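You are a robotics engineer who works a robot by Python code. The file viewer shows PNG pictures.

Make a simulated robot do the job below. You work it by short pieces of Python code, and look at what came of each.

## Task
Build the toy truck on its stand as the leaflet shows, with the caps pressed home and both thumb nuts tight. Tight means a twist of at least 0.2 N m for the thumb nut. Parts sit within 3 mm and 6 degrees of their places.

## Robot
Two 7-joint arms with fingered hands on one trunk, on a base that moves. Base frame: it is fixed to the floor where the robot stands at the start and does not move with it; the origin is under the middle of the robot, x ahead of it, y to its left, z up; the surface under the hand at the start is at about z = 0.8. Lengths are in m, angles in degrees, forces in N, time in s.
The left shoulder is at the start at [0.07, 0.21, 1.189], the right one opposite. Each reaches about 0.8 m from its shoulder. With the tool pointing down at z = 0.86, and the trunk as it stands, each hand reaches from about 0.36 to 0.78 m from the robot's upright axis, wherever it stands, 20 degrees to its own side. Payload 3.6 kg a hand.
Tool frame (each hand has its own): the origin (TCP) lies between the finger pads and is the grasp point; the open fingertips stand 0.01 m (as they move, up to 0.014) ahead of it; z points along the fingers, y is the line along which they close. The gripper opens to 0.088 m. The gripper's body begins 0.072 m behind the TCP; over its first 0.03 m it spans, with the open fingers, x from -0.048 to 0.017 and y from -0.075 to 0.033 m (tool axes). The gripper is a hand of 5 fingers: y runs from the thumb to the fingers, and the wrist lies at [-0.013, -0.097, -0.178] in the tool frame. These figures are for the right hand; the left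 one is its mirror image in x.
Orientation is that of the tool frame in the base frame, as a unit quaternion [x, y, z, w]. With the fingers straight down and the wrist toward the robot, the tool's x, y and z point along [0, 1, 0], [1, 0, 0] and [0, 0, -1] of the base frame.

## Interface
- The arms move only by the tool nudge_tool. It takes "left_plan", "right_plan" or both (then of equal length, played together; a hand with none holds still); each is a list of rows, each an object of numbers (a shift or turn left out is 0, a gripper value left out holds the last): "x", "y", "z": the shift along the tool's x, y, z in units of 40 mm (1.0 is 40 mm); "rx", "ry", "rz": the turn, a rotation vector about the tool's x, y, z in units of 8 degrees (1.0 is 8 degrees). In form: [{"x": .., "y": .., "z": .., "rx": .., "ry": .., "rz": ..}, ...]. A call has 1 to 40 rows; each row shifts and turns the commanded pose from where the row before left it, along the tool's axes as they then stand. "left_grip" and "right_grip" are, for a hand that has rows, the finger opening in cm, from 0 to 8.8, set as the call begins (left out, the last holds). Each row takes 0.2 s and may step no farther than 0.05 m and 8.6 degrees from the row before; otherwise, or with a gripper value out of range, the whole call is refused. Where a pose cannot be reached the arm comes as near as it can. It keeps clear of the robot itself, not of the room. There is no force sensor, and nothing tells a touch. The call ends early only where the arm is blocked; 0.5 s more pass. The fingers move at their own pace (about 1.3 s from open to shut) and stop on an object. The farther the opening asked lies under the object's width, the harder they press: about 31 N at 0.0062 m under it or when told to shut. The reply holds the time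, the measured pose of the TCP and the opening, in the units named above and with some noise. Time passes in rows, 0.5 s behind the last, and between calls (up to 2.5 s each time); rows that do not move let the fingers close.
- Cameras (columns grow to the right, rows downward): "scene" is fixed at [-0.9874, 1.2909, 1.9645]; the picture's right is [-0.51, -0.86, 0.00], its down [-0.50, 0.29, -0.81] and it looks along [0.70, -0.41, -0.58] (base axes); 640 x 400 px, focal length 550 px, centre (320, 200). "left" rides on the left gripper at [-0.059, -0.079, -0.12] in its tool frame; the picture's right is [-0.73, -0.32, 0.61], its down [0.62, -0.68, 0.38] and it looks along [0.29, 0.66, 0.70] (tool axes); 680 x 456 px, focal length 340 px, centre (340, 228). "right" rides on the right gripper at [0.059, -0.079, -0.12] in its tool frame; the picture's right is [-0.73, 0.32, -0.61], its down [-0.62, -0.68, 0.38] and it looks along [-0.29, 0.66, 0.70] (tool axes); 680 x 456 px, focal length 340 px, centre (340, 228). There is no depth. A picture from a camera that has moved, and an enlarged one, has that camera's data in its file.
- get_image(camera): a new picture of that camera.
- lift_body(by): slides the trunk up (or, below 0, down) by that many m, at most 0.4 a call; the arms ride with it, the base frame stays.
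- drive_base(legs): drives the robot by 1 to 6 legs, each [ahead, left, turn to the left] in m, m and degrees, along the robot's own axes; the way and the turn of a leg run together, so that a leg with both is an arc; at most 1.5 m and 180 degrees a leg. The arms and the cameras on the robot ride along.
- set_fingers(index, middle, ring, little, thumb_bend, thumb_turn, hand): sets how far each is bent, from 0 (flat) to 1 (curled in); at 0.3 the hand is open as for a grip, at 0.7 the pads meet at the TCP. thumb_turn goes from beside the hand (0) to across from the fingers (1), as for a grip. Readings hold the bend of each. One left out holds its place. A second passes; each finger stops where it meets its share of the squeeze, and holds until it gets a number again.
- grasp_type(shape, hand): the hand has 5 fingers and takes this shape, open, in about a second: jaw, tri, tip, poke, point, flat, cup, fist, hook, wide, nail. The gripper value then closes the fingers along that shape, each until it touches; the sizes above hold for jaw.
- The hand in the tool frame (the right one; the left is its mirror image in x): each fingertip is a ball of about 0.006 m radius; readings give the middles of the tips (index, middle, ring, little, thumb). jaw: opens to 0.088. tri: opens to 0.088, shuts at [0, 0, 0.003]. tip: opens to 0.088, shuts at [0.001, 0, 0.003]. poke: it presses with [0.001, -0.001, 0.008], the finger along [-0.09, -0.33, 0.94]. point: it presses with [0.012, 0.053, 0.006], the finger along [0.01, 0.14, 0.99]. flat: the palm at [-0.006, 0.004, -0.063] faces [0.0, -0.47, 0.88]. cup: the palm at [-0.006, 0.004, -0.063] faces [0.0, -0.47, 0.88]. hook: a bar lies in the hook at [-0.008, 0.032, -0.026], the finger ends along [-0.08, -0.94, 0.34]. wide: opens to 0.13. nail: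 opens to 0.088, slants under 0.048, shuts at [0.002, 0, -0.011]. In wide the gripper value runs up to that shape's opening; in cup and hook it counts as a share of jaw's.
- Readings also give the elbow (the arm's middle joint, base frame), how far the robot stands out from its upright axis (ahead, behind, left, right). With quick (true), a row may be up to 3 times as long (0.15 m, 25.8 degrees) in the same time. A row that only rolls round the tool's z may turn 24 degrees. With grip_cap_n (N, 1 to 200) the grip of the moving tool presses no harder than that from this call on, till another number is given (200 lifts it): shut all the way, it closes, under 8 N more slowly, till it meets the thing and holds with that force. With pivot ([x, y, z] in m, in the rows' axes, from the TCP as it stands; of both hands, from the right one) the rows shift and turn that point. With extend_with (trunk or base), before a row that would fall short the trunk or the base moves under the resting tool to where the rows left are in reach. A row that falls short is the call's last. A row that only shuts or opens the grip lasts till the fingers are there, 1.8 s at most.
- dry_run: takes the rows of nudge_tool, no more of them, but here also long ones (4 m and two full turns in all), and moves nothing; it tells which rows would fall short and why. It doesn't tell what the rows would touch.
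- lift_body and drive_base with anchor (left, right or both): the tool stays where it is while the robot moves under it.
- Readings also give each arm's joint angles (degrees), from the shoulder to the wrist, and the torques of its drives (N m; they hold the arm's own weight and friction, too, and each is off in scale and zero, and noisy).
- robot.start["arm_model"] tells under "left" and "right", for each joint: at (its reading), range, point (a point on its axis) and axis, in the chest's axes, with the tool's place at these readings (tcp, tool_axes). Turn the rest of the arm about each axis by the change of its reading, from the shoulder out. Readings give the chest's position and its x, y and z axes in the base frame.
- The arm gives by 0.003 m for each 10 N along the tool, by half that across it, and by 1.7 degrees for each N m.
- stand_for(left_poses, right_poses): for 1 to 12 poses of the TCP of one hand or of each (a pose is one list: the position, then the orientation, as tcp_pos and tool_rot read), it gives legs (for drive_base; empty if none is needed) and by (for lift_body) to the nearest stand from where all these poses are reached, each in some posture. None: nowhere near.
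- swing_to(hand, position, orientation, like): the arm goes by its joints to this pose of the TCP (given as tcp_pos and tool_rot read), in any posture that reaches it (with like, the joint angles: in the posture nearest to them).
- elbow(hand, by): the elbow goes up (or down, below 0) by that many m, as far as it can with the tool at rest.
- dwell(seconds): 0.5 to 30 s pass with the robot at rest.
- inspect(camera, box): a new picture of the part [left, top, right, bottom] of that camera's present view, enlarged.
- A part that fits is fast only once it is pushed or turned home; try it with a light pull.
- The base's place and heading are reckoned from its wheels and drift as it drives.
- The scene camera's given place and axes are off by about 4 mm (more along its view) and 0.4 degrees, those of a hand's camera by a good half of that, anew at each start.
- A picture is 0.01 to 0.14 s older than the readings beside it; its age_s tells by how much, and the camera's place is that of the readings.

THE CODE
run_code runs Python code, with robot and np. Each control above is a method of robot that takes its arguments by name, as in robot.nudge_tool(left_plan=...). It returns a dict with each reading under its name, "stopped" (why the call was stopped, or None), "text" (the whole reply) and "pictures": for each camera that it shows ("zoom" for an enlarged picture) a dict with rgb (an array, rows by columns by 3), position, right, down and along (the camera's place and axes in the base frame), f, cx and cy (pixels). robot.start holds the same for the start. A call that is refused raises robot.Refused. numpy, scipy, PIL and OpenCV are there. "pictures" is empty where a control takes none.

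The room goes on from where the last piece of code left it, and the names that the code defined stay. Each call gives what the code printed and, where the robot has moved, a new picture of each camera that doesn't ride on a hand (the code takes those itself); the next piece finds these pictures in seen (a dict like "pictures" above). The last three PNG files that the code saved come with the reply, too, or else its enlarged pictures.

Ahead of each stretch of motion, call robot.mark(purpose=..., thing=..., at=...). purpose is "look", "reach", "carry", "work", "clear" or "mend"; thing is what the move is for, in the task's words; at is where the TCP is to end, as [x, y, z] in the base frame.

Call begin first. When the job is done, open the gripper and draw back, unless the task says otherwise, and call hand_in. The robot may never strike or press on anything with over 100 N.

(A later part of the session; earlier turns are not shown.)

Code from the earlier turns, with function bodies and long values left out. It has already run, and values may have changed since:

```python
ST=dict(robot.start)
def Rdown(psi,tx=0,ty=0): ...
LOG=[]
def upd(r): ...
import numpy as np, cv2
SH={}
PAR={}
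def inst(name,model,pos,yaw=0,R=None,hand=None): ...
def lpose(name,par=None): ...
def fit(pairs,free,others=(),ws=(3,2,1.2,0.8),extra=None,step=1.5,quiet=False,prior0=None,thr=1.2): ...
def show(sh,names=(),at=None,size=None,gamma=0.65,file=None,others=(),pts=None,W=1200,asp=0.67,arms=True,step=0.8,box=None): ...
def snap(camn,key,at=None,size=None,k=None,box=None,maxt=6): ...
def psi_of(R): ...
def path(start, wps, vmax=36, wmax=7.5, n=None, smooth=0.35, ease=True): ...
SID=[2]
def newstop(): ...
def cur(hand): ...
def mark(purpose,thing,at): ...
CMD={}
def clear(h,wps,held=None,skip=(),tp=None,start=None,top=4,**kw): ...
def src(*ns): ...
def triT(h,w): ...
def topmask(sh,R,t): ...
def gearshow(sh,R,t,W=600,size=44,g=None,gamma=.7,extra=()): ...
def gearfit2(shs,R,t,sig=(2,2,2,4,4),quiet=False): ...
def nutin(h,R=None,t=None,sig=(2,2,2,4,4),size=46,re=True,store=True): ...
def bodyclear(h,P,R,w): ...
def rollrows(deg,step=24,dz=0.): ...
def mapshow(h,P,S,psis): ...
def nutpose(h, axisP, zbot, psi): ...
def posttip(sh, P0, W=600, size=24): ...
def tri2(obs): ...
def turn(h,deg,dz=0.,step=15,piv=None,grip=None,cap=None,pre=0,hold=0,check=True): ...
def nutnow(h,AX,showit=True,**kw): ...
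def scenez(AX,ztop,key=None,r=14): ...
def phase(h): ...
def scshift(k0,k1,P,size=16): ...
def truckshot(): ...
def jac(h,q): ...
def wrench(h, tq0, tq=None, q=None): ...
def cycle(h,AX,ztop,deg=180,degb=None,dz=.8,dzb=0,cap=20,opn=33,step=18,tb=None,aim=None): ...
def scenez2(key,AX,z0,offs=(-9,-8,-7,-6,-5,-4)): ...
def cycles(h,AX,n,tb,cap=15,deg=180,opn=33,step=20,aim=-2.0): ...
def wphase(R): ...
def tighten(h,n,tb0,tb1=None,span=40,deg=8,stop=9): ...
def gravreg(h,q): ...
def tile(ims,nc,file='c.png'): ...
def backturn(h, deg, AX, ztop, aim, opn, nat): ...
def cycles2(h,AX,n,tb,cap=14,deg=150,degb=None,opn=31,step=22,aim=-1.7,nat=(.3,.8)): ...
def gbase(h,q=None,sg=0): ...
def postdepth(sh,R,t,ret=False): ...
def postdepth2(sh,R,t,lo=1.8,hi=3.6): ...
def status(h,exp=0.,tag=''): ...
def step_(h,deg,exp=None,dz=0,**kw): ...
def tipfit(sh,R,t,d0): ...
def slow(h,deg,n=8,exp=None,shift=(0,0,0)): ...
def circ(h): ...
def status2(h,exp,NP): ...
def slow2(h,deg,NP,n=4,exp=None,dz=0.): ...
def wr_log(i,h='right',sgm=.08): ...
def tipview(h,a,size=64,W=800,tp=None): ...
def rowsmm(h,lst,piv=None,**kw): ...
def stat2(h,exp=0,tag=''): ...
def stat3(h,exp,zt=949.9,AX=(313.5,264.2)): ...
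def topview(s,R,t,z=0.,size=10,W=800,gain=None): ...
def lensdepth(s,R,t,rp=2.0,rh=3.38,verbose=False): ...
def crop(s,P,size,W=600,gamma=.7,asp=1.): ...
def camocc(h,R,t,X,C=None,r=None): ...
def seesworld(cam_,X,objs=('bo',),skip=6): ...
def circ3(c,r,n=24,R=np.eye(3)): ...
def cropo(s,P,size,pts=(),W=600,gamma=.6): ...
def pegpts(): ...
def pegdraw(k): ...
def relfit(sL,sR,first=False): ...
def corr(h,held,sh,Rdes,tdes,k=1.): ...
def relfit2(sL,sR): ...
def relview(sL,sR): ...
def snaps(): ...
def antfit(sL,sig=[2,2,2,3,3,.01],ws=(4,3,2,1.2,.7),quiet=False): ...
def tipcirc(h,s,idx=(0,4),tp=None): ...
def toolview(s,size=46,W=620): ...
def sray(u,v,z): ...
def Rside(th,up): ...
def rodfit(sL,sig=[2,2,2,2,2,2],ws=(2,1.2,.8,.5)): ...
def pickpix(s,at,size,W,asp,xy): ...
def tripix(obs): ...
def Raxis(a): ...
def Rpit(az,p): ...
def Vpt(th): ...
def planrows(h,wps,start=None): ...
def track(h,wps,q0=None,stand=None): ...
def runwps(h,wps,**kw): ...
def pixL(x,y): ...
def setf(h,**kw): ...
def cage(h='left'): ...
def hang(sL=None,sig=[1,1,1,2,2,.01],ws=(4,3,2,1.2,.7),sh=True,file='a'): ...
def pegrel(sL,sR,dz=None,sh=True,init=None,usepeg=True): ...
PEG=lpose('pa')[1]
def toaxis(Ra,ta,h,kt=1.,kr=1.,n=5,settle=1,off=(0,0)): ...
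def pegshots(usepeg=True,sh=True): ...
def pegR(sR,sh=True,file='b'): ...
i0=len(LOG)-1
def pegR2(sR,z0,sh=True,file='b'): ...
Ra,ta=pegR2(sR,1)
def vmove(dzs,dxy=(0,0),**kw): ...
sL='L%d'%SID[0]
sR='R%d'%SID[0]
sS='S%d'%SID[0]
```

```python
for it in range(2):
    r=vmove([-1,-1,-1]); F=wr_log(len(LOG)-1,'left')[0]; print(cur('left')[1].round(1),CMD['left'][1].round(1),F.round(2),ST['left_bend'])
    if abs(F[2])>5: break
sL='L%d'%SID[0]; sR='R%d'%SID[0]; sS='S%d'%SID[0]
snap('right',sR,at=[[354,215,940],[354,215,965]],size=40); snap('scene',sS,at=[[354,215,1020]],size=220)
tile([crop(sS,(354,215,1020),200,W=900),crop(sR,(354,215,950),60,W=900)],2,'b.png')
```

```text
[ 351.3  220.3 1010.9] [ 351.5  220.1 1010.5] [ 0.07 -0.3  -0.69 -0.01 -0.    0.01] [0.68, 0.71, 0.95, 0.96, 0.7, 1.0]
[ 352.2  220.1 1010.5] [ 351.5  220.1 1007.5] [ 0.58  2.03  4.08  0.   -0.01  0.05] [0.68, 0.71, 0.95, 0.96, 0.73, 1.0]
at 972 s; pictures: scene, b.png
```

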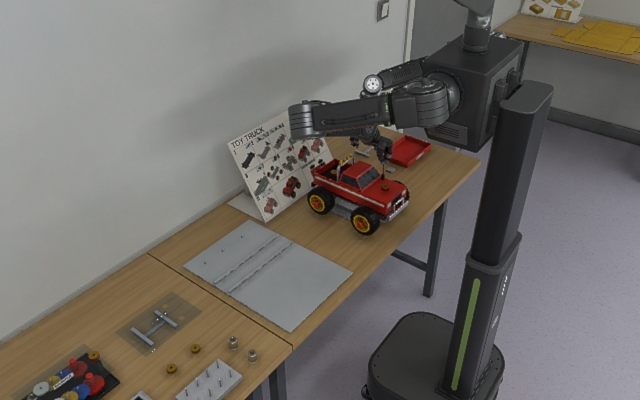

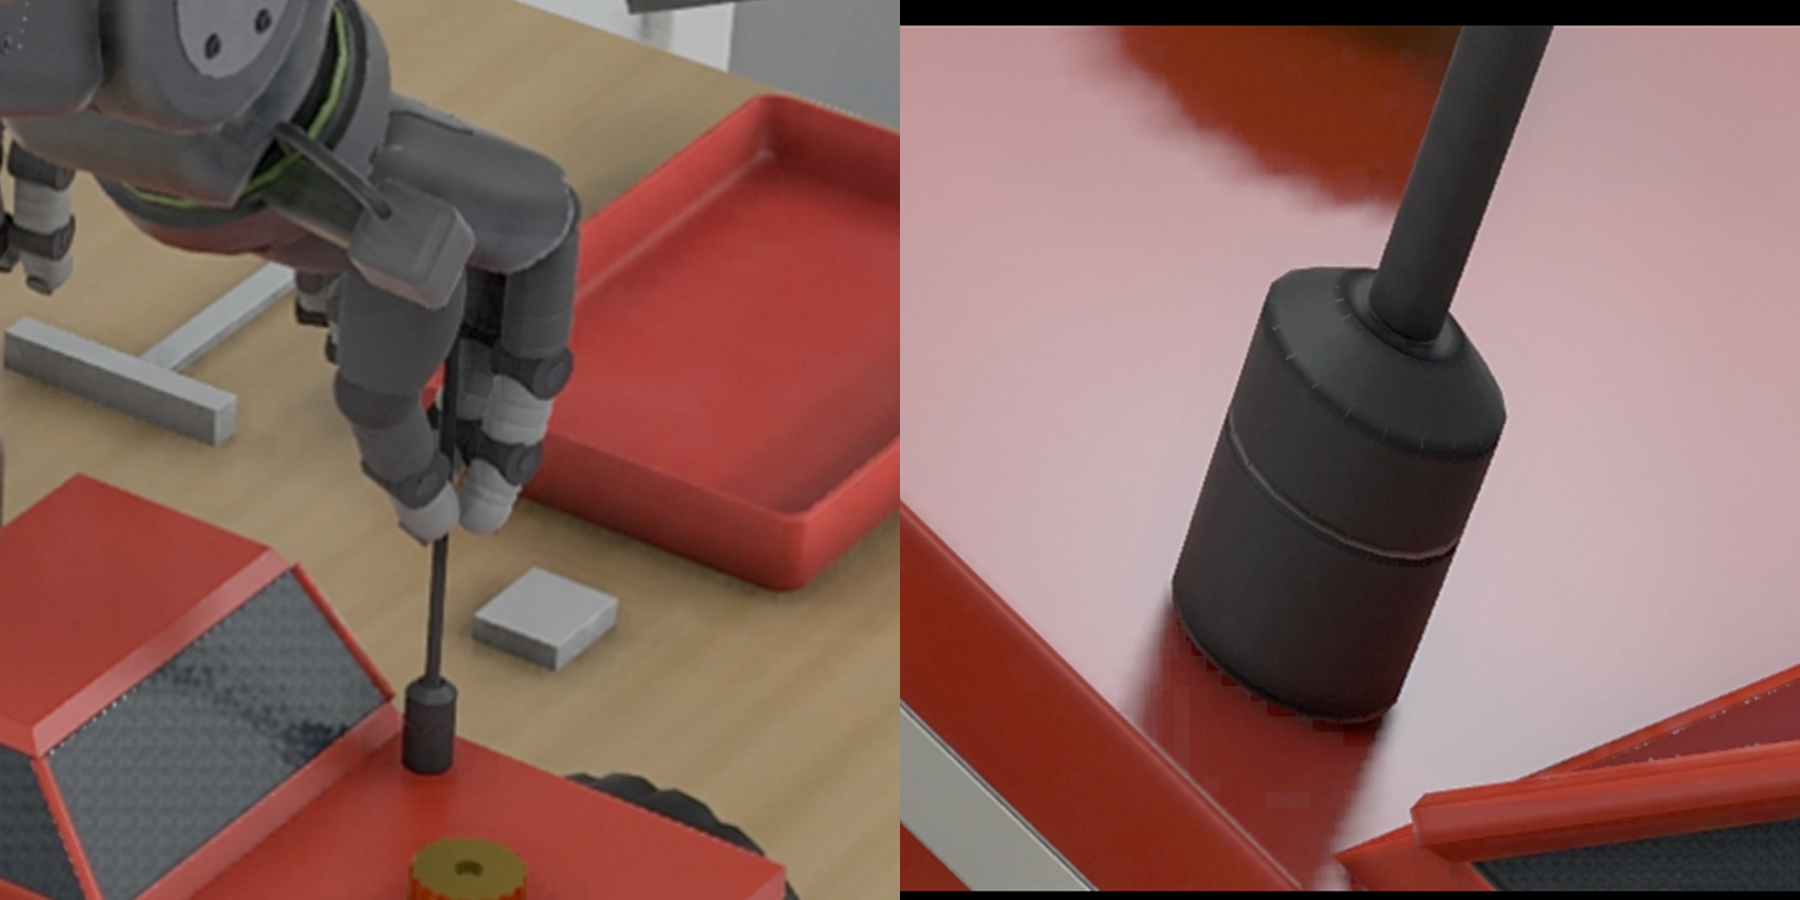

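```python
print([np.round(np.array(LOG[i]['left_fingertips'])[[0,1,4]]*1000,1).tolist() for i in range(len(LOG)-3,len(LOG))])
r=vmove([-.8,-.7,-.5]); F=wr_log(len(LOG)-1,'left')[0]; print(cur('left')[1].round(1),CMD['left'][1].round(1),F.round(2),ST['left_bend']); cage()
sL='L%d'%SID[0]; sR='R%d'%SID[0]; sS='S%d'%SID[0]
snap('right',sR,at=[[354,215,940],[354,215,965]],size=40); snap('left',sL,at=[[354,215,950],[354,215,1070]],size=40)
tile([crop(sL,(354,215,1005),110,W=900),crop(sR,(354,215,950),60,W=900)],2,'b.png')
```

```text
[[[-4.4, 6.8, 3.4], [8.5, 4.0, 3.0], [-1.9, -4.2, 1.7]], [[-4.4, 6.8, 3.4], [8.5, 4.0, 3.0], [-1.2, -2.6, 2.4]], [[-4.4, 6.8, 3.4], [8.5, 4.0, 3.0], [1.4, -4.5, 0.8]]]
[ 352.2  219.7 1007.8] [ 351.5  220.1 1005.5] [ 1.62  0.15  3.1   0.   -0.   -0.03] [0.68, 0.71, 0.95, 0.96, 0.73, 1.0]
centre [2.3 3.1] r 1.66 gaps IM,IT,MT [np.float64(2.6), np.float64(0.7), np.float64(0.1)] z [3.4 0.9 0.8]
at 973 s; pictures: scene, b.png
```

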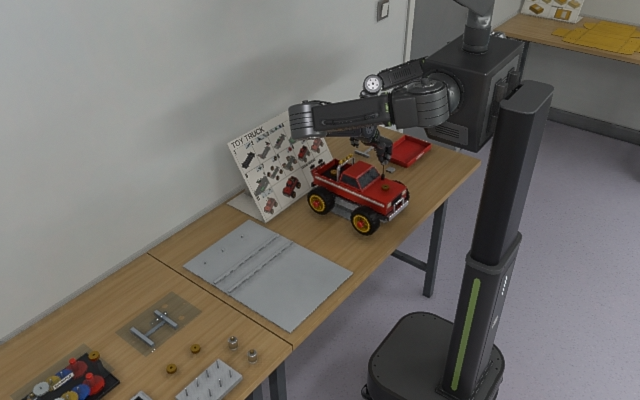

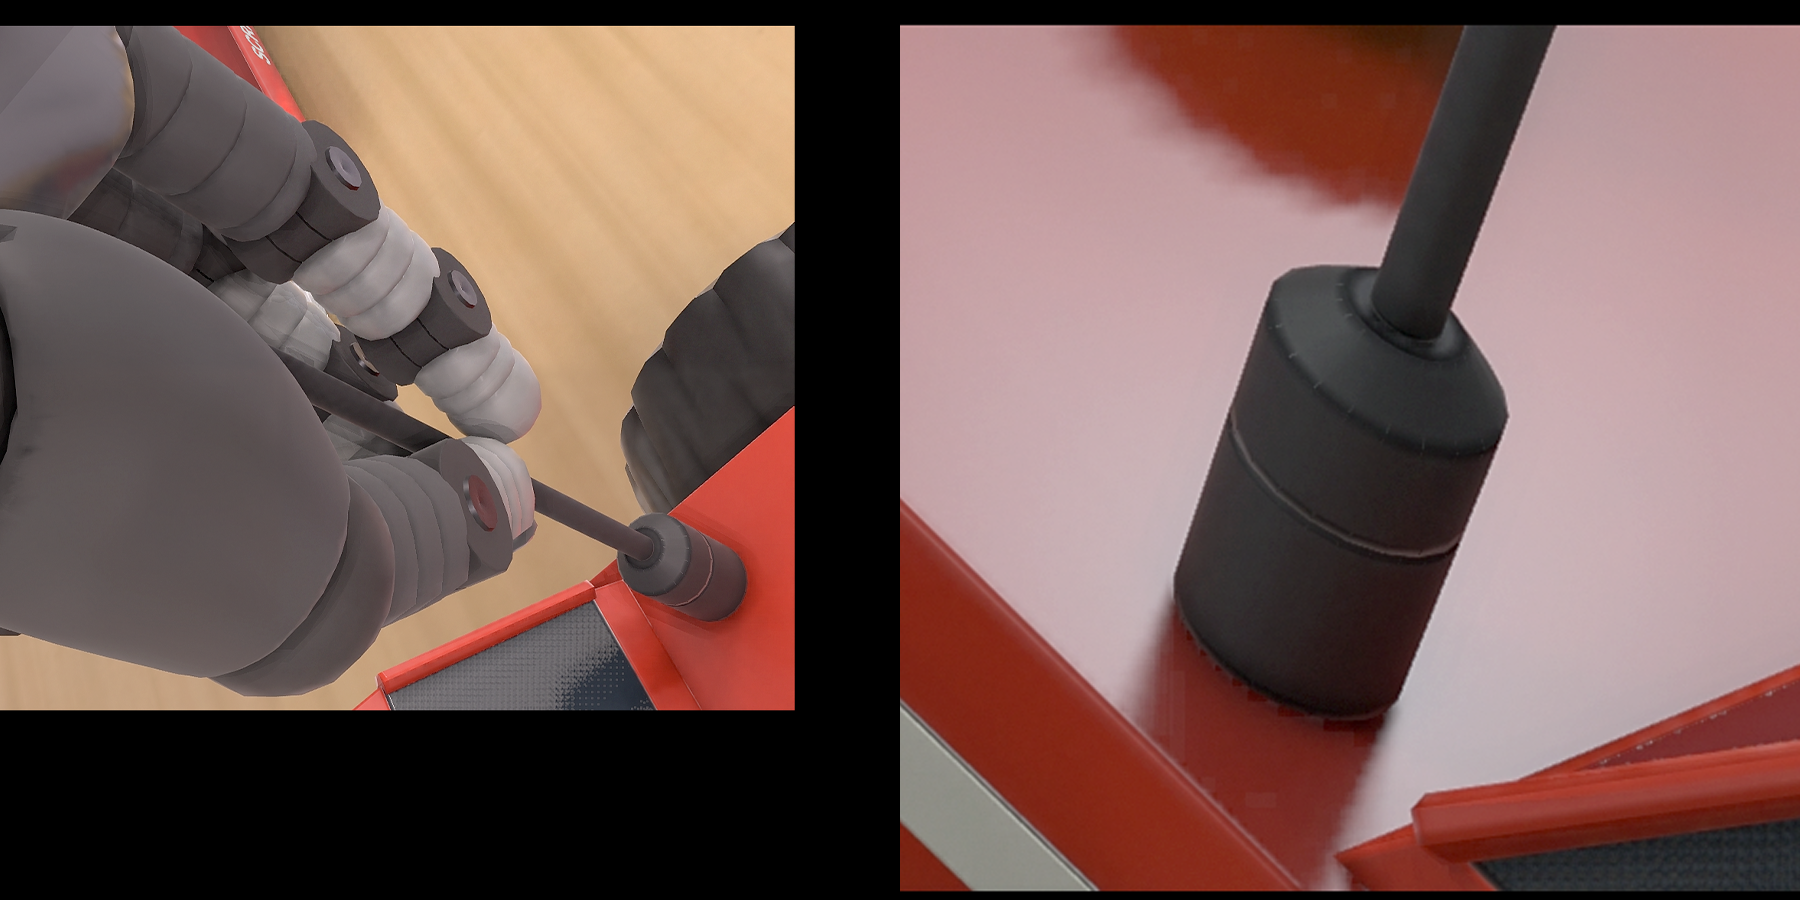

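```python
for sid in range(375,SID[0]+1):
    s_='R%d'%sid
    if s_ not in SH: continue
    kR='err_%d_right'%sid; PAR[kR]=PAR['err_374_right'].copy()
    inst('aL','ant2',PEG+[0,0,0],R=np.eye(3))
    fit([('bdR',s_)],{kR:[.02,.02,.02,.7,.7,.7]},ws=(2,1.2,.7),step=.5,others=['aL'],quiet=True)
    fit([('aL',s_)],{'pose_aL':[1,1,1,3,3,3]},ws=(4,3,2,1.2,.7),step=.4,quiet=True); Ra,ta=lpose('aL'); print(sid,(ta-PEG).round(2),np.degrees(Ra[:2,2]).round(2))
kL='err_%d_left'%SID[0]
fit([('aL',sL),('aL',sR)],{'pose_aL':[1,1,1,3,3,3],kL:[.02,.02,.02,1.5,1.5,1.5]},ws=(4,3,2,1.2,.7),step=.4); Ra,ta=lpose('aL'); print((ta-PEG).round(2),np.degrees(Ra[:2,2]).round(2),PAR[kL].round(2))
Rl_,tl_=cur('left')
for g in (0,68,135,139.7): print(g,(Rl_.T@(ta+Ra[:,2]*g-tl_)).round(1))
show(sL,['aL'],at=ta+[0,0,60],size=110,file='a'); print(np.round(np.array(ST['left_fingertips'])*1000,1).tolist())
```

```text
375 [0.97 0.74 0.09] [-1.92  2.11]
376 [0.93 0.74 0.07] [-1.76  1.97]
377 [0.84 0.78 0.11] [-1.54  2.46]
379 [0.68 0.83 0.04] [-1.39  3.42]
380 [0.62 0.94 0.11] [-1.36  3.45]
  aL/L380 n=568/732 med=0.03 in0.3=94%
  aL/R380 n=306/306 med=0.06 in0.3=90%
[0.56 0.93 0.39] [0.06 1.36] [ 0.   -0.    0.    1.02  0.73 -0.37]
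0 [ 3.6  0.8 70.4]
68 [1.6 2.6 2.5]
135 [ -0.3   4.3 -64.5]
139.7 [ -0.4   4.4 -69.2]
[[-4.4, 6.8, 3.4], [9.9, 4.1, 0.9], [21.1, -6.0, -46.6], [31.3, -7.3, -50.7], [1.4, -4.5, 0.8]]
at 973 s; pictures: a.png
```

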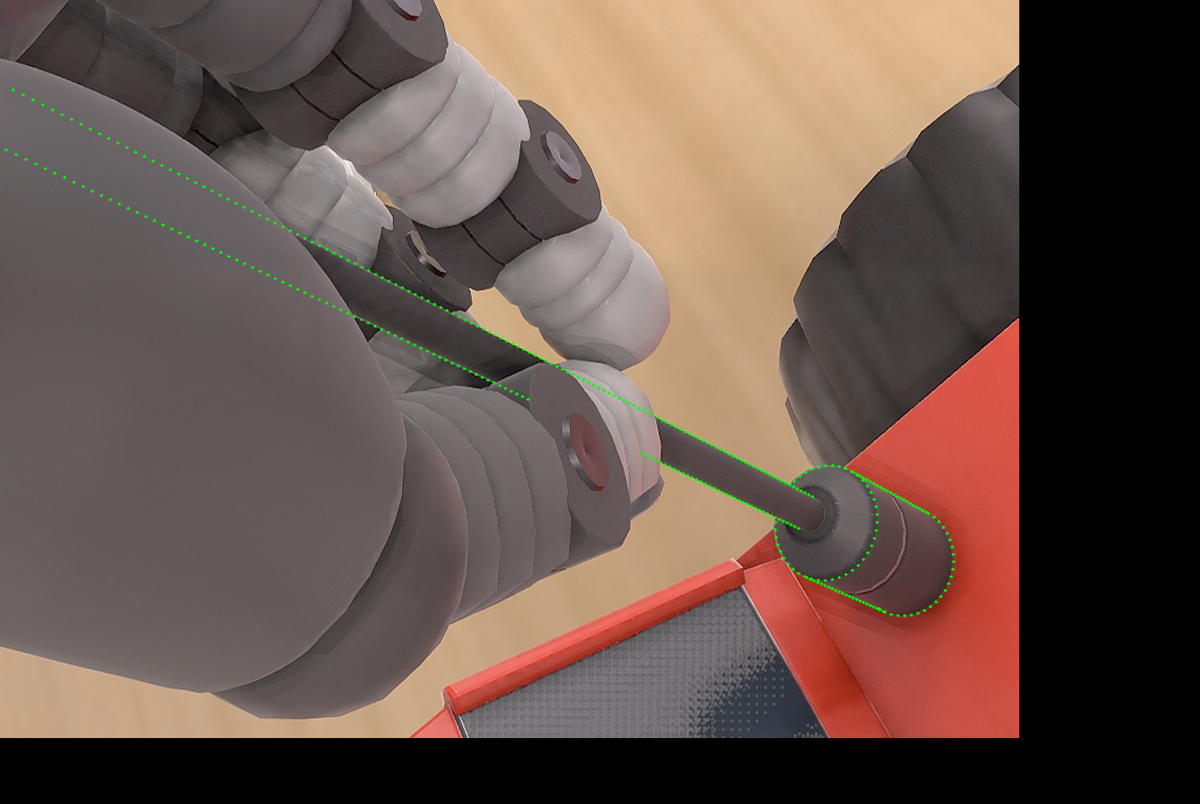

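```python
r=vmove([-1,-1,-1],dxy=(0,-1.2)); F=wr_log(len(LOG)-1,'left')[0]; print(cur('left')[1].round(1),CMD['left'][1].round(1),F.round(2),ST['left_bend']); cage()
def antnow(sh=True):
    sL='L%d'%SID[0]; sR='R%d'%SID[0]; kL='err_%d_left'%SID[0]; kR='err_%d_right'%SID[0]
    snap('right',sR,at=[[354,215,940],[354,215,965]],size=40); snap('left',sL,at=[[354,215,950],[354,215,1070]],size=40)
    PAR[kR]=PAR['err_380_right'].copy(); fit([('bdR',sR)],{kR:[.02,.02,.02,.7,.7,.7]},ws=(2,1.2,.7),step=.5,others=['aL'],quiet=True)
    fit([('aL',sL),('aL',sR)],{'pose_aL':[.5,.5,2,3,3,3],kL:[.02,.02,.02,1.5,1.5,1.5]},ws=(5,4,3,2,1.2,.7),step=.4); Ra,ta=lpose('aL'); print('foot-peg',(ta-PEG).round(2),'lean',np.degrees(Ra[:2,2]).round(2),PAR[kL].round(2))
    Rl_,tl_=cur('left'); print('top in tool',(Rl_.T@(ta+Ra[:,2]*139.7-tl_)).round(1))
    if sh: show(sL,['aL'],at=ta+[0,0,70],size=120,file='a'); tile([crop(sR,(354,215,950),60,W=900)],1,'b.png')
    return Ra,ta
Ra,ta=antnow()
```

```text
[ 351.7  219.4 1004.9] [ 351.5  218.9 1002.5] [ 2.21  2.24  5.58 -0.01 -0.01 -0.06] [0.68, 0.71, 0.95, 0.96, 0.73, 1.0]
centre [2. 3.] r 1.5 gaps IM,IT,MT [np.float64(2.0), np.float64(0.7), np.float64(-0.0)] z [3.4 2.2 0.8]
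  aL/L381 n=523/684 med=0.04 in0.3=97%
  aL/R381 n=309/309 med=0.05 in0.3=93%
foot-peg [0.67 1.   0.29] lean [0.17 1.12] [ 0.   -0.    0.    1.25  0.47 -0.17]
top in tool [  0.2   4.5 -71.8]
at 974 s; pictures: scene, a.png, b.png
```

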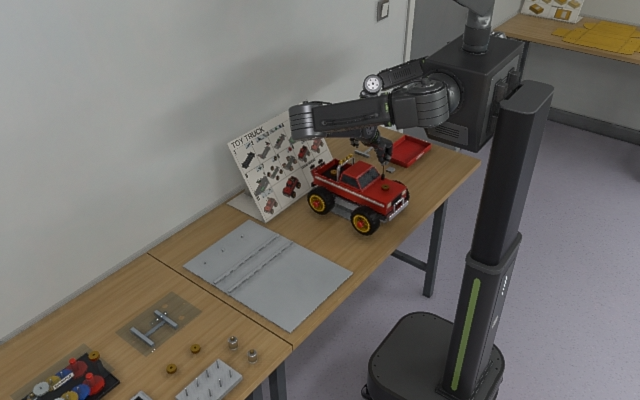

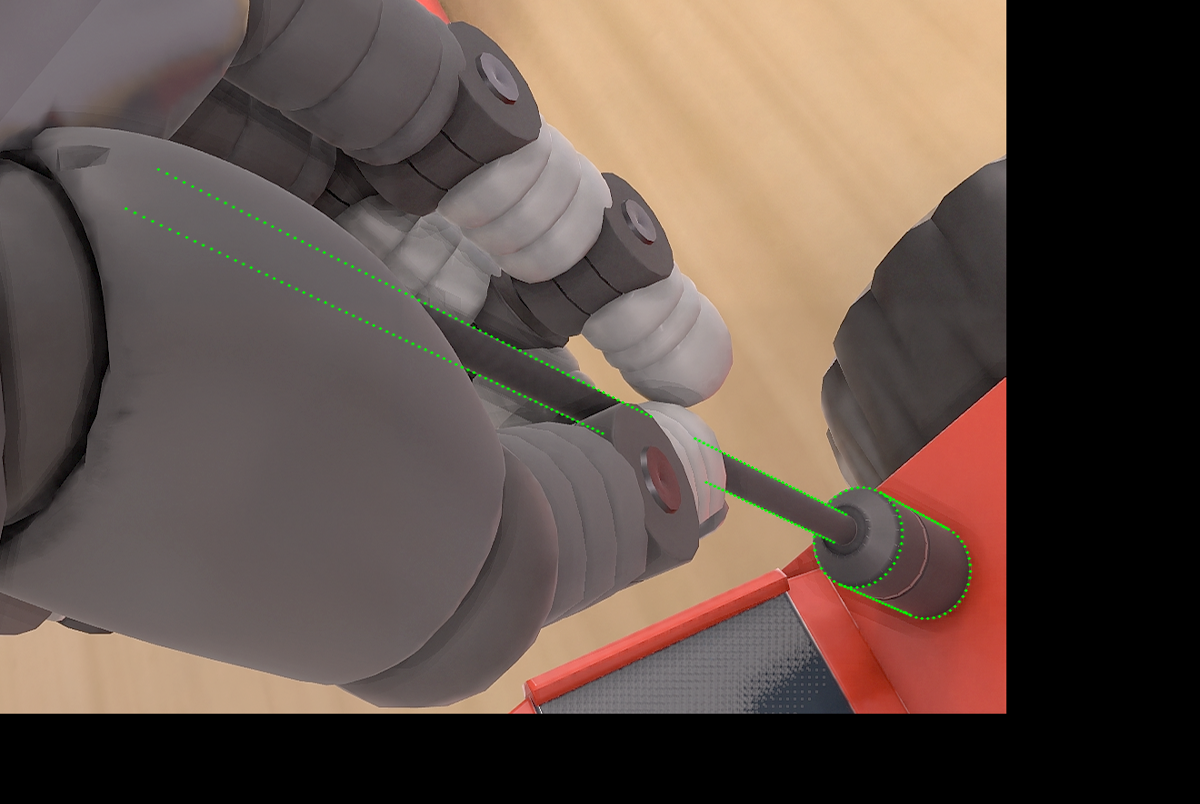

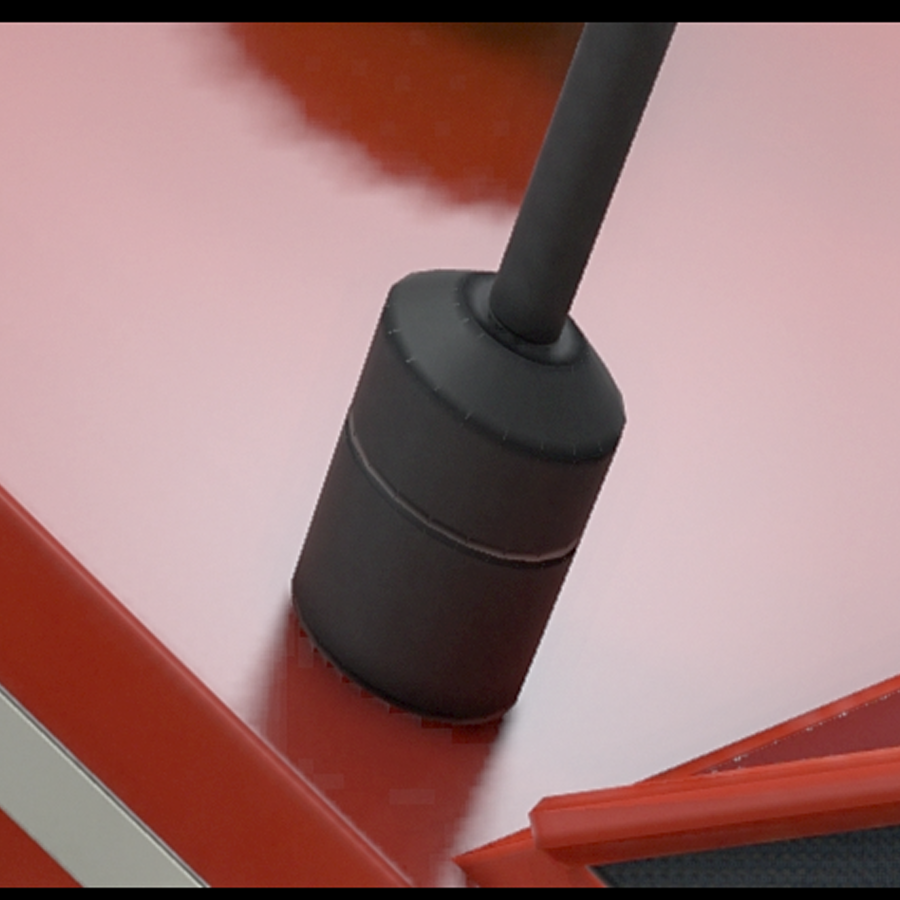

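```python
r=vmove([-1,-1,-.5],dxy=(0,-.5)); F=wr_log(len(LOG)-1,'left')[0]; print(cur('left')[1].round(1),CMD['left'][1].round(1),F.round(2),ST['left_bend']); cage()
Ra,ta=antnow()
```

```text
[ 352.5  218.1 1004.9] [ 351.5  218.4 1000. ] [ 2.52  2.55  9.01 -0.01 -0.01 -0.06] [0.68, 0.71, 0.95, 0.96, 0.68, 1.0]
centre [1.9 2. ] r 1.88 gaps IM,IT,MT [np.float64(2.0), np.float64(1.7), np.float64(1.2)] z [3.4 2.2 1.8]
  aL/L382 n=521/682 med=0.03 in0.3=95%
  aL/R382 n=311/311 med=0.06 in0.3=93%
foot-peg [0.72 0.91 0.37] lean [0.22 0.84] [ 0.   -0.    0.    0.36  0.84 -0.95]
top in tool [  0.6   4.5 -72.7]
at 974 s; pictures: scene, a.png, b.png
```

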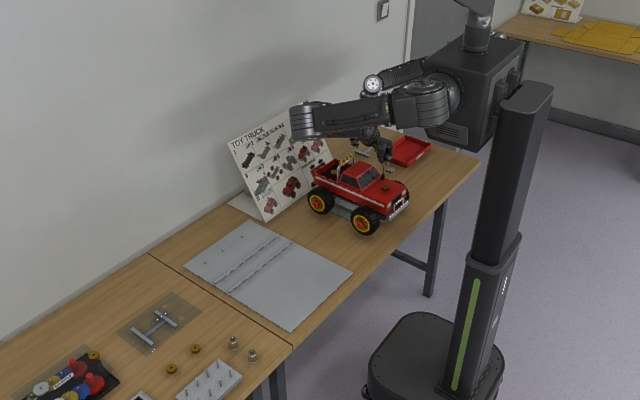

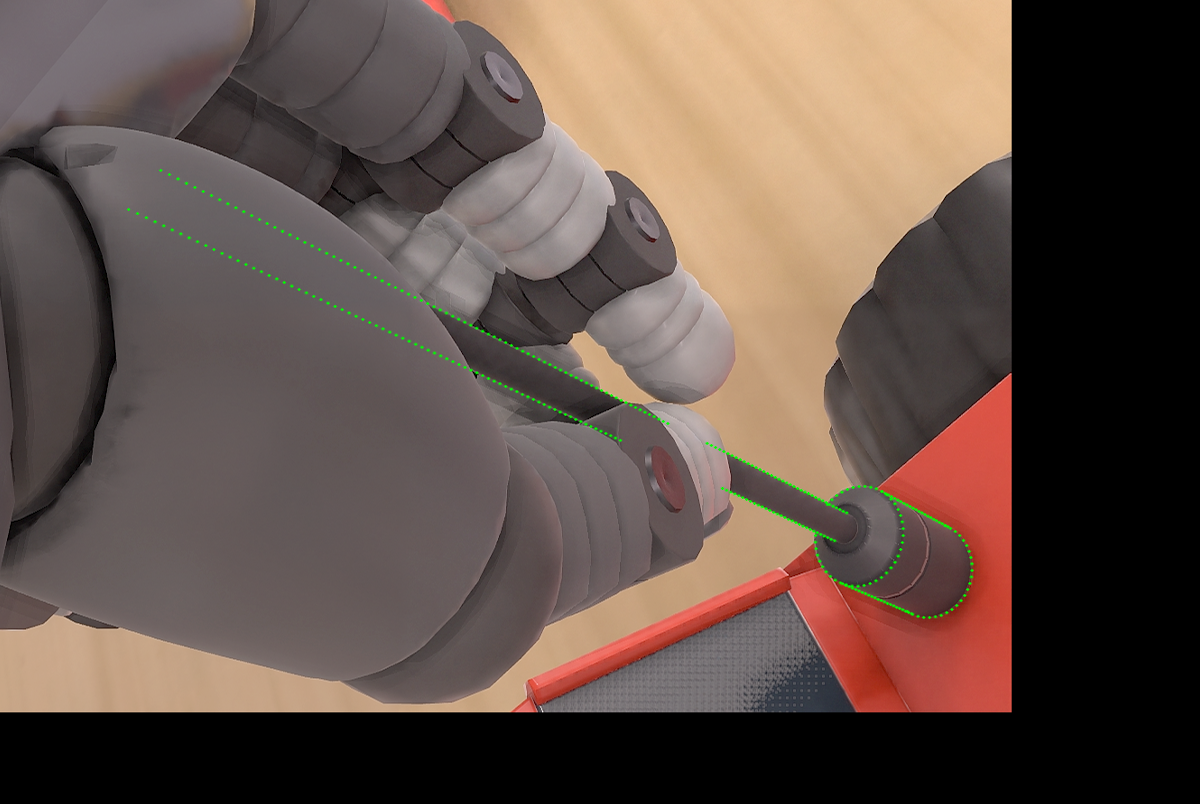

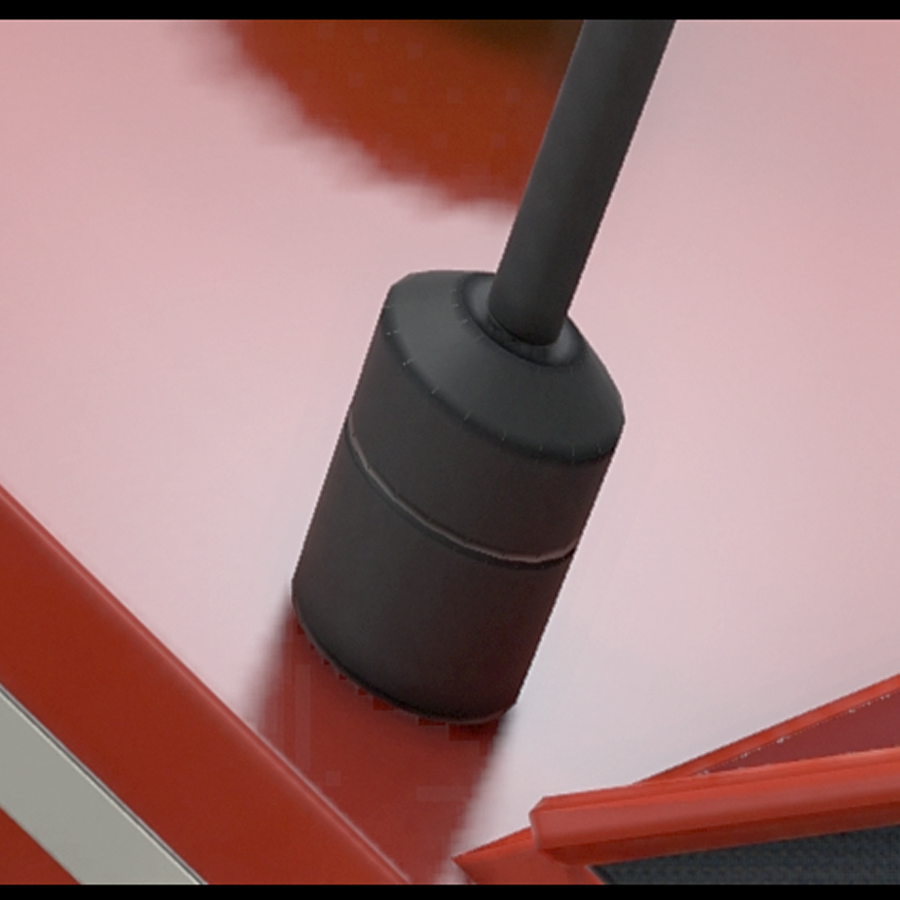

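```python
r=vmove([-.8,-.7,0,0,2,3,3,3,3,2],dxy=(0,.8)); F=wr_log(len(LOG)-1,'left')[0]; print(cur('left')[1].round(1),CMD['left'][1].round(1),F.round(2),ST['left_bend']); cage()
Ra,ta=antnow()
```

```text
[ 352.6  220.  1015.1] [ 351.5  219.2 1014.5] [-0.25 -0.53 -2.13 -0.03 -0.01  0.07] [0.68, 0.71, 0.95, 0.96, 0.73, 1.0]
centre [1.7 3.3] r 1.06 gaps IM,IT,MT [np.float64(1.1), np.float64(-0.1), np.float64(-0.5)] z [3.4 2.8 0.7]
  aL/L383 n=650/768 med=0.04 in0.3=93%
  aL/R383 n=308/308 med=0.05 in0.3=96%
foot-peg [0.7  0.87 0.41] lean [0.07 0.  ] [ 0.   -0.    0.    1.03  0.78 -0.22]
top in tool [  0.1   8.  -61.6]
at 977 s; pictures: scene, a.png, b.png
```

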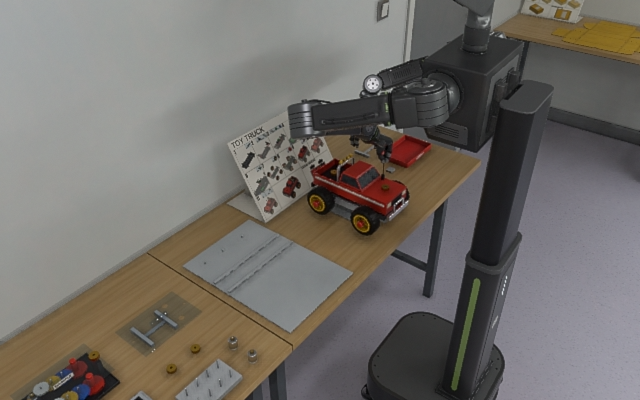

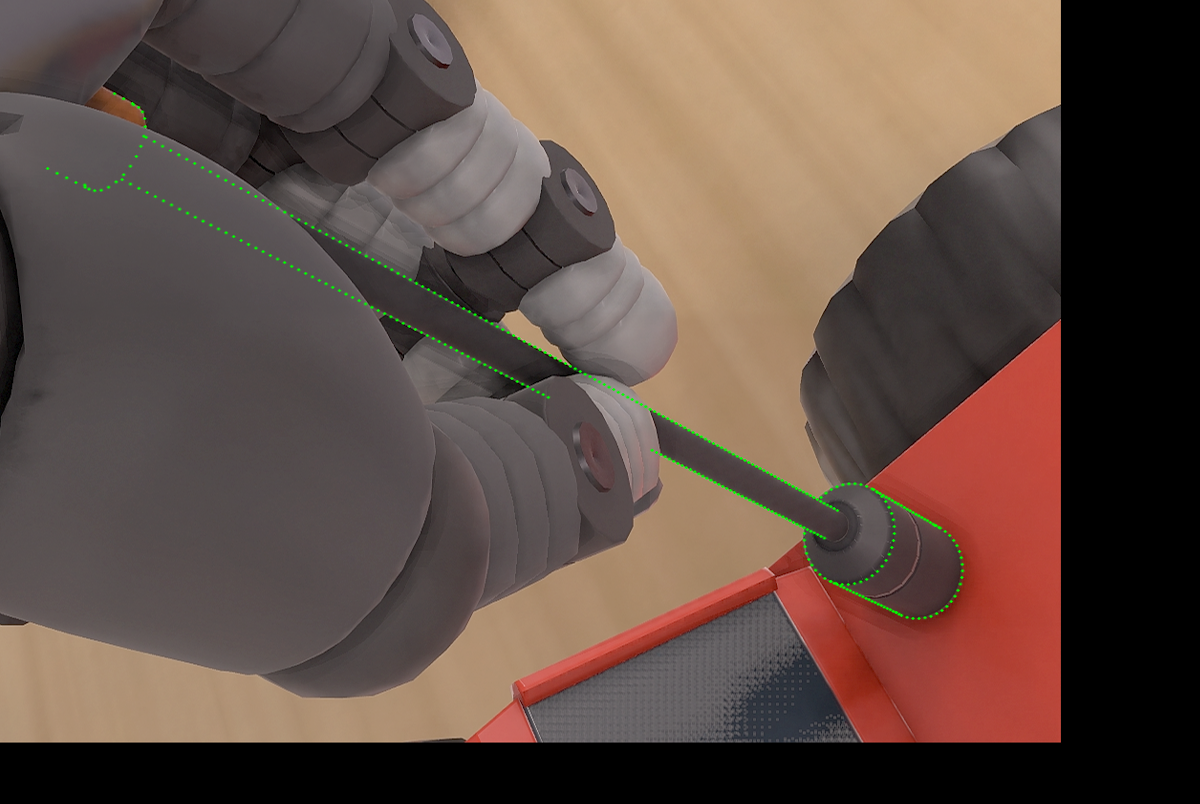

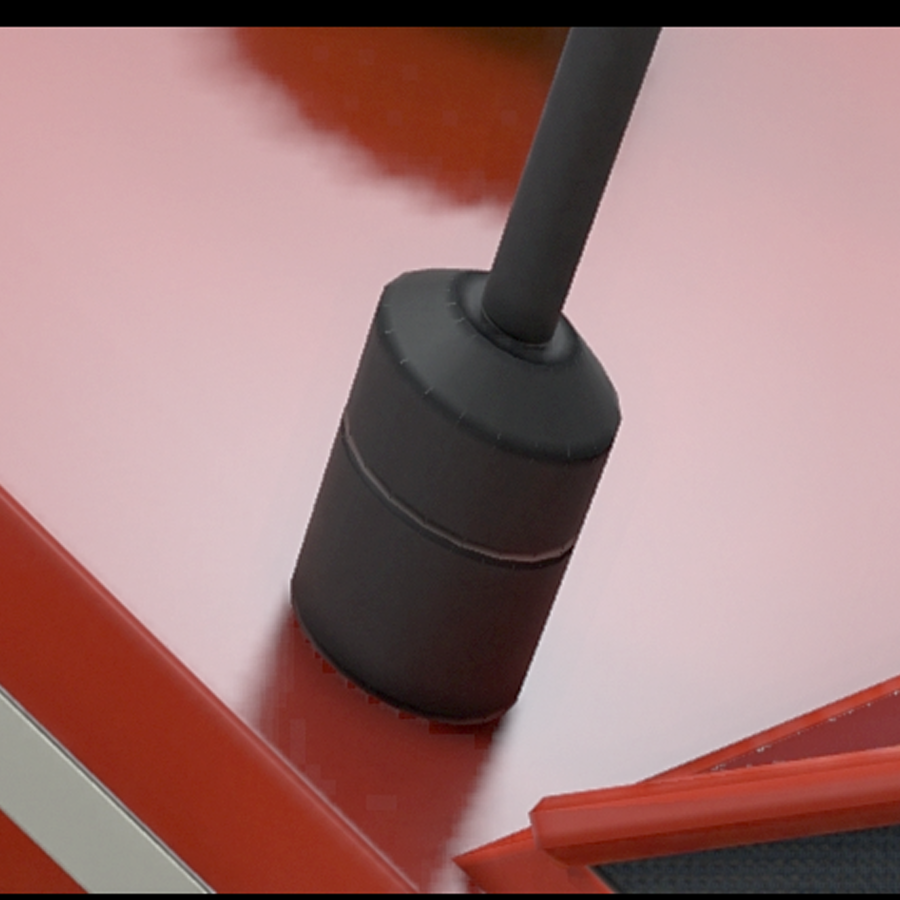

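```python
mark('work','aerial',PEG+[0,0,131])
r=vmove([2,4,6,7,7,7,6,5,3.5,2.5,1.5,1.2,.8],dxy=(0,-.2)); F=wr_log(len(LOG)-1,'left')[0]; print(cur('left')[1].round(1),CMD['left'][1].round(1),F.round(2),ST['left_bend']); cage()
Ra,ta=antnow()
```

```text
[ 352.6  220.2 1068.6] [ 351.5  219.  1068. ] [ 0.48  1.25 -1.7   0.01  0.    0.02] [0.69, 0.71, 0.95, 0.96, 0.72, 1.0]
centre [2.3 3. ] r 0.63 gaps IM,IT,MT [np.float64(0.2), np.float64(-1.1), np.float64(-0.7)] z [2.9 2.8 0.6]
  aL/L384 n=809/820 med=0.02 in0.3=98%
  aL/R384 n=307/307 med=0.04 in0.3=96%
foot-peg [0.73 0.86 0.44] lean [ 0.13 -0.19] [ 0.   -0.    0.    1.02  0.22 -0.73]
top in tool [ 1.6  5.2 -8.7]
at 980 s; pictures: scene, a.png, b.png
```

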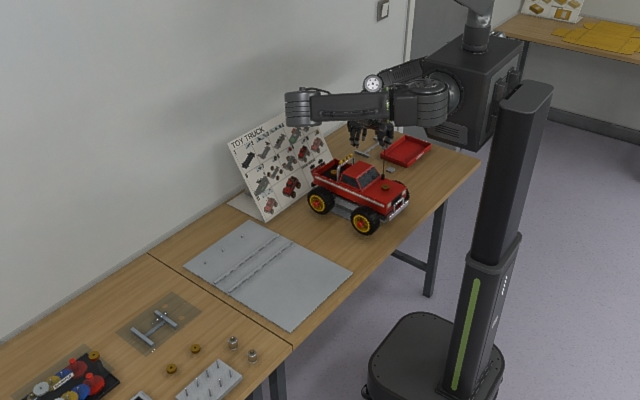

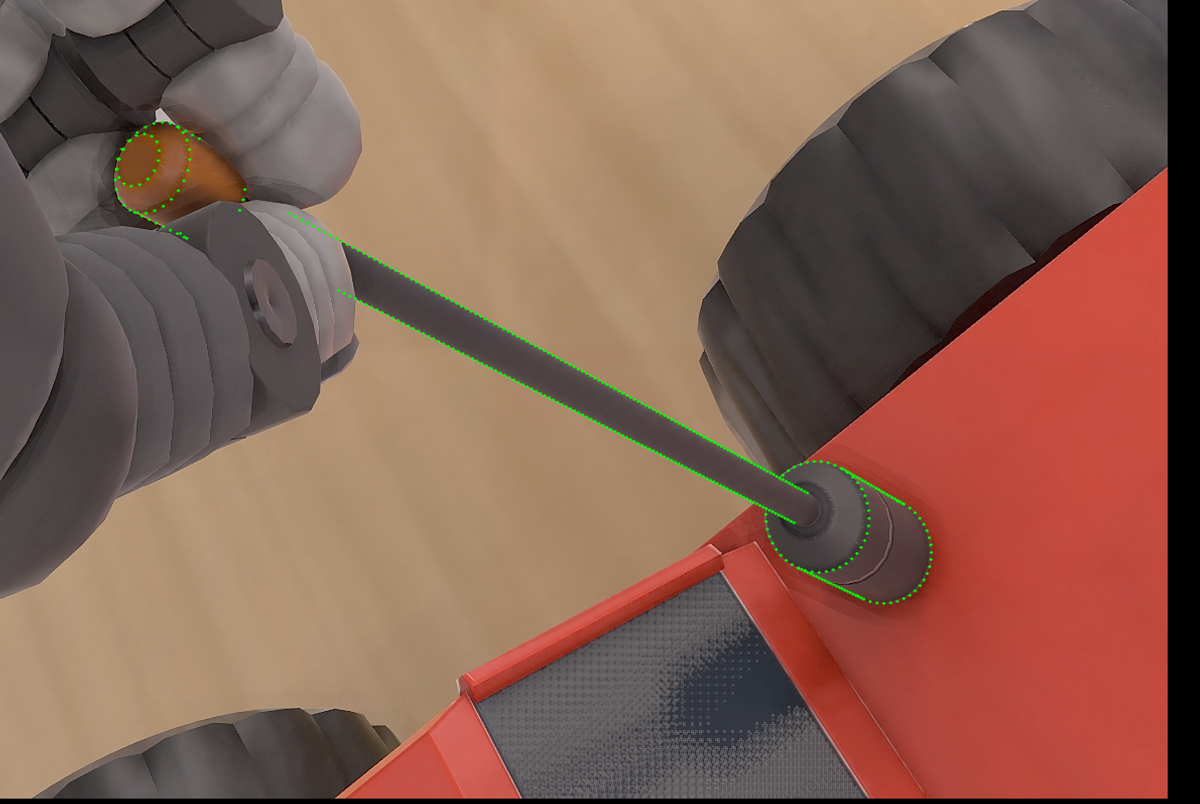

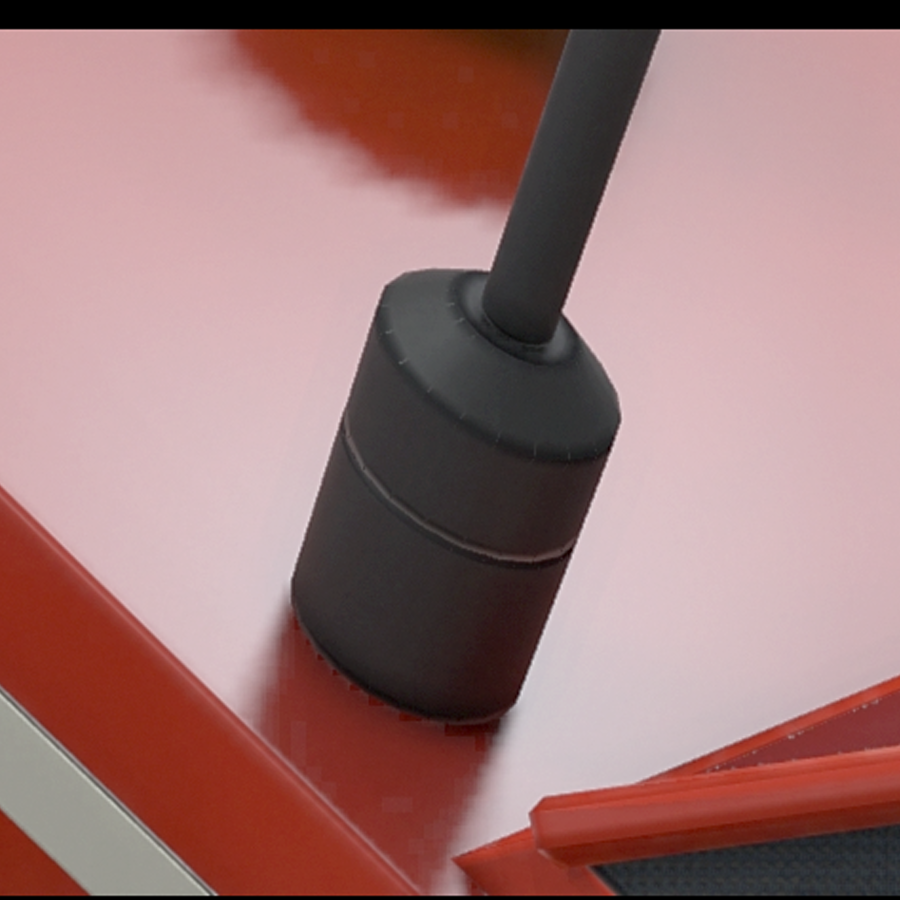

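```python
R0,t0=CMD['left']; RR,tR=CMD['right']; print(tR,cur('right')[1],psi_of(RR))
WL=[(t0+[0,0,30],R0),(t0+[5,40,55],Rdown(-92)),(np.array([385,420,1110.]),Rdown(-75))]
WR=[(tR+[-5,-25,30],RR),(np.array([470,30,1070.]),Rdown(85))]
pL=path(CMD['left'],WL,n=11); pR=path(CMD['right'],WR,n=11)
wl=[(t0,R0)]*3+[(t0+[0,0,3],R0),(t0+[0,0,10],R0)]+[(t,R) for R,t in path((R0,t0+[0,0,10]),WL,n=11)]; wr_=[(tR,RR)]*5+[(t,R) for R,t in pR]
print([np.round(p).tolist() for p,R in wl])
d=robot.dry_run(left_plan=planrows('left',wl),right_plan=planrows('right',wr_)); print(d['text'][:300])
clear('right',WR,top=3); clear('left',WL,top=3,tp=triT('left',50))
```

```text
[510. 128. 990.] [510.4333 125.7581 989.4568] 95.0
[[352.0, 219.0, 1068.0], [352.0, 219.0, 1068.0], [352.0, 219.0, 1068.0], [352.0, 219.0, 1071.0], [352.0, 219.0, 1078.0], [352.0, 219.0, 1089.0], [353.0, 228.0, 1104.0], [355.0, 248.0, 1116.0], [359.0, 271.0, 1122.0], [363.0, 294.0, 1120.0], [367.0, 318.0, 1118.0], [371.0, 342.0, 1116.0], [375.0, 366.0, 1114.0], [380.0, 390.0, 1112.0], [383.0, 409.0, 1111.0], [385.0, 420.0, 1110.0]]
every row is in reach
left fingertips at the last pose, as now bent (base frame): [[0.206, 0.524, 1.108], [0.215, 0.534, 1.109], [0.218, 0.55, 1.158], [0.226, 0.557, 1.162], [0.204, 0.536, 1.11]]
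right fingertips at the last pose, as now bent (base frame): [[0.416, 0.227, 1.066], [0.43, 0.228, 1.066
clear: hand-rT 61.6 @1/18 [7.0, 36.0, -15.0]; hand-bo 66.3 @1/18 [5.0, 27.0, 4.0]; hand-wRR 71.9 @1/18 [5.0, 27.0, 4.0]
clear: hand-bo 93.9 @1/27 [0.0, -31.0, 2.0]
at 980 s; pictures: scene
```

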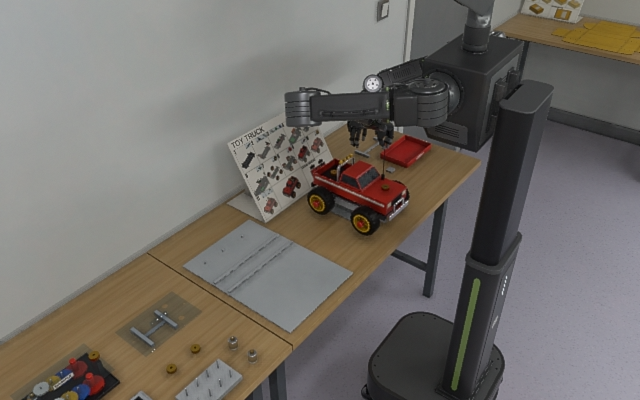

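```python
mark('clear','aerial',wl[-1][0])
r=upd(robot.nudge_tool(left_plan=planrows('left',wl),right_plan=planrows('right',wr_),left_grip=6.0,right_grip=6.0)); newstop()
CMD['left']=(wl[-1][1],wl[-1][0]); CMD['right']=(wr_[-1][1],wr_[-1][0]); print(cur('left')[1],cur('right')[1],ST['left_grip_width'],ST['right_grip_width'])
sL='L%d'%SID[0]; sR='R%d'%SID[0]; sS='S%d'%SID[0]
snap('left',sL,at=[[417,263,920]],size=330,maxt=9); snap('right',sR,at=[[417,263,920]],size=330,maxt=9); snap('scene',sS,at=[[417,263,930]],size=380,maxt=9)
tile([crop(sL,(417,263,920),420,W=1400,asp=.8)],1,'a.png'); tile([crop(sR,(417,263,920),420,W=1400,asp=.8)],1,'b.png'); tile([crop(sS,(417,263,930),420,W=1400,asp=.85)],1,'c.png')
```

```text
[ 385.3625  421.5656 1112.1768] [ 468.564    27.4632 1067.4218] 0.0593 0.059
at 985 s; pictures: scene, a.png, b.png, c.png
```

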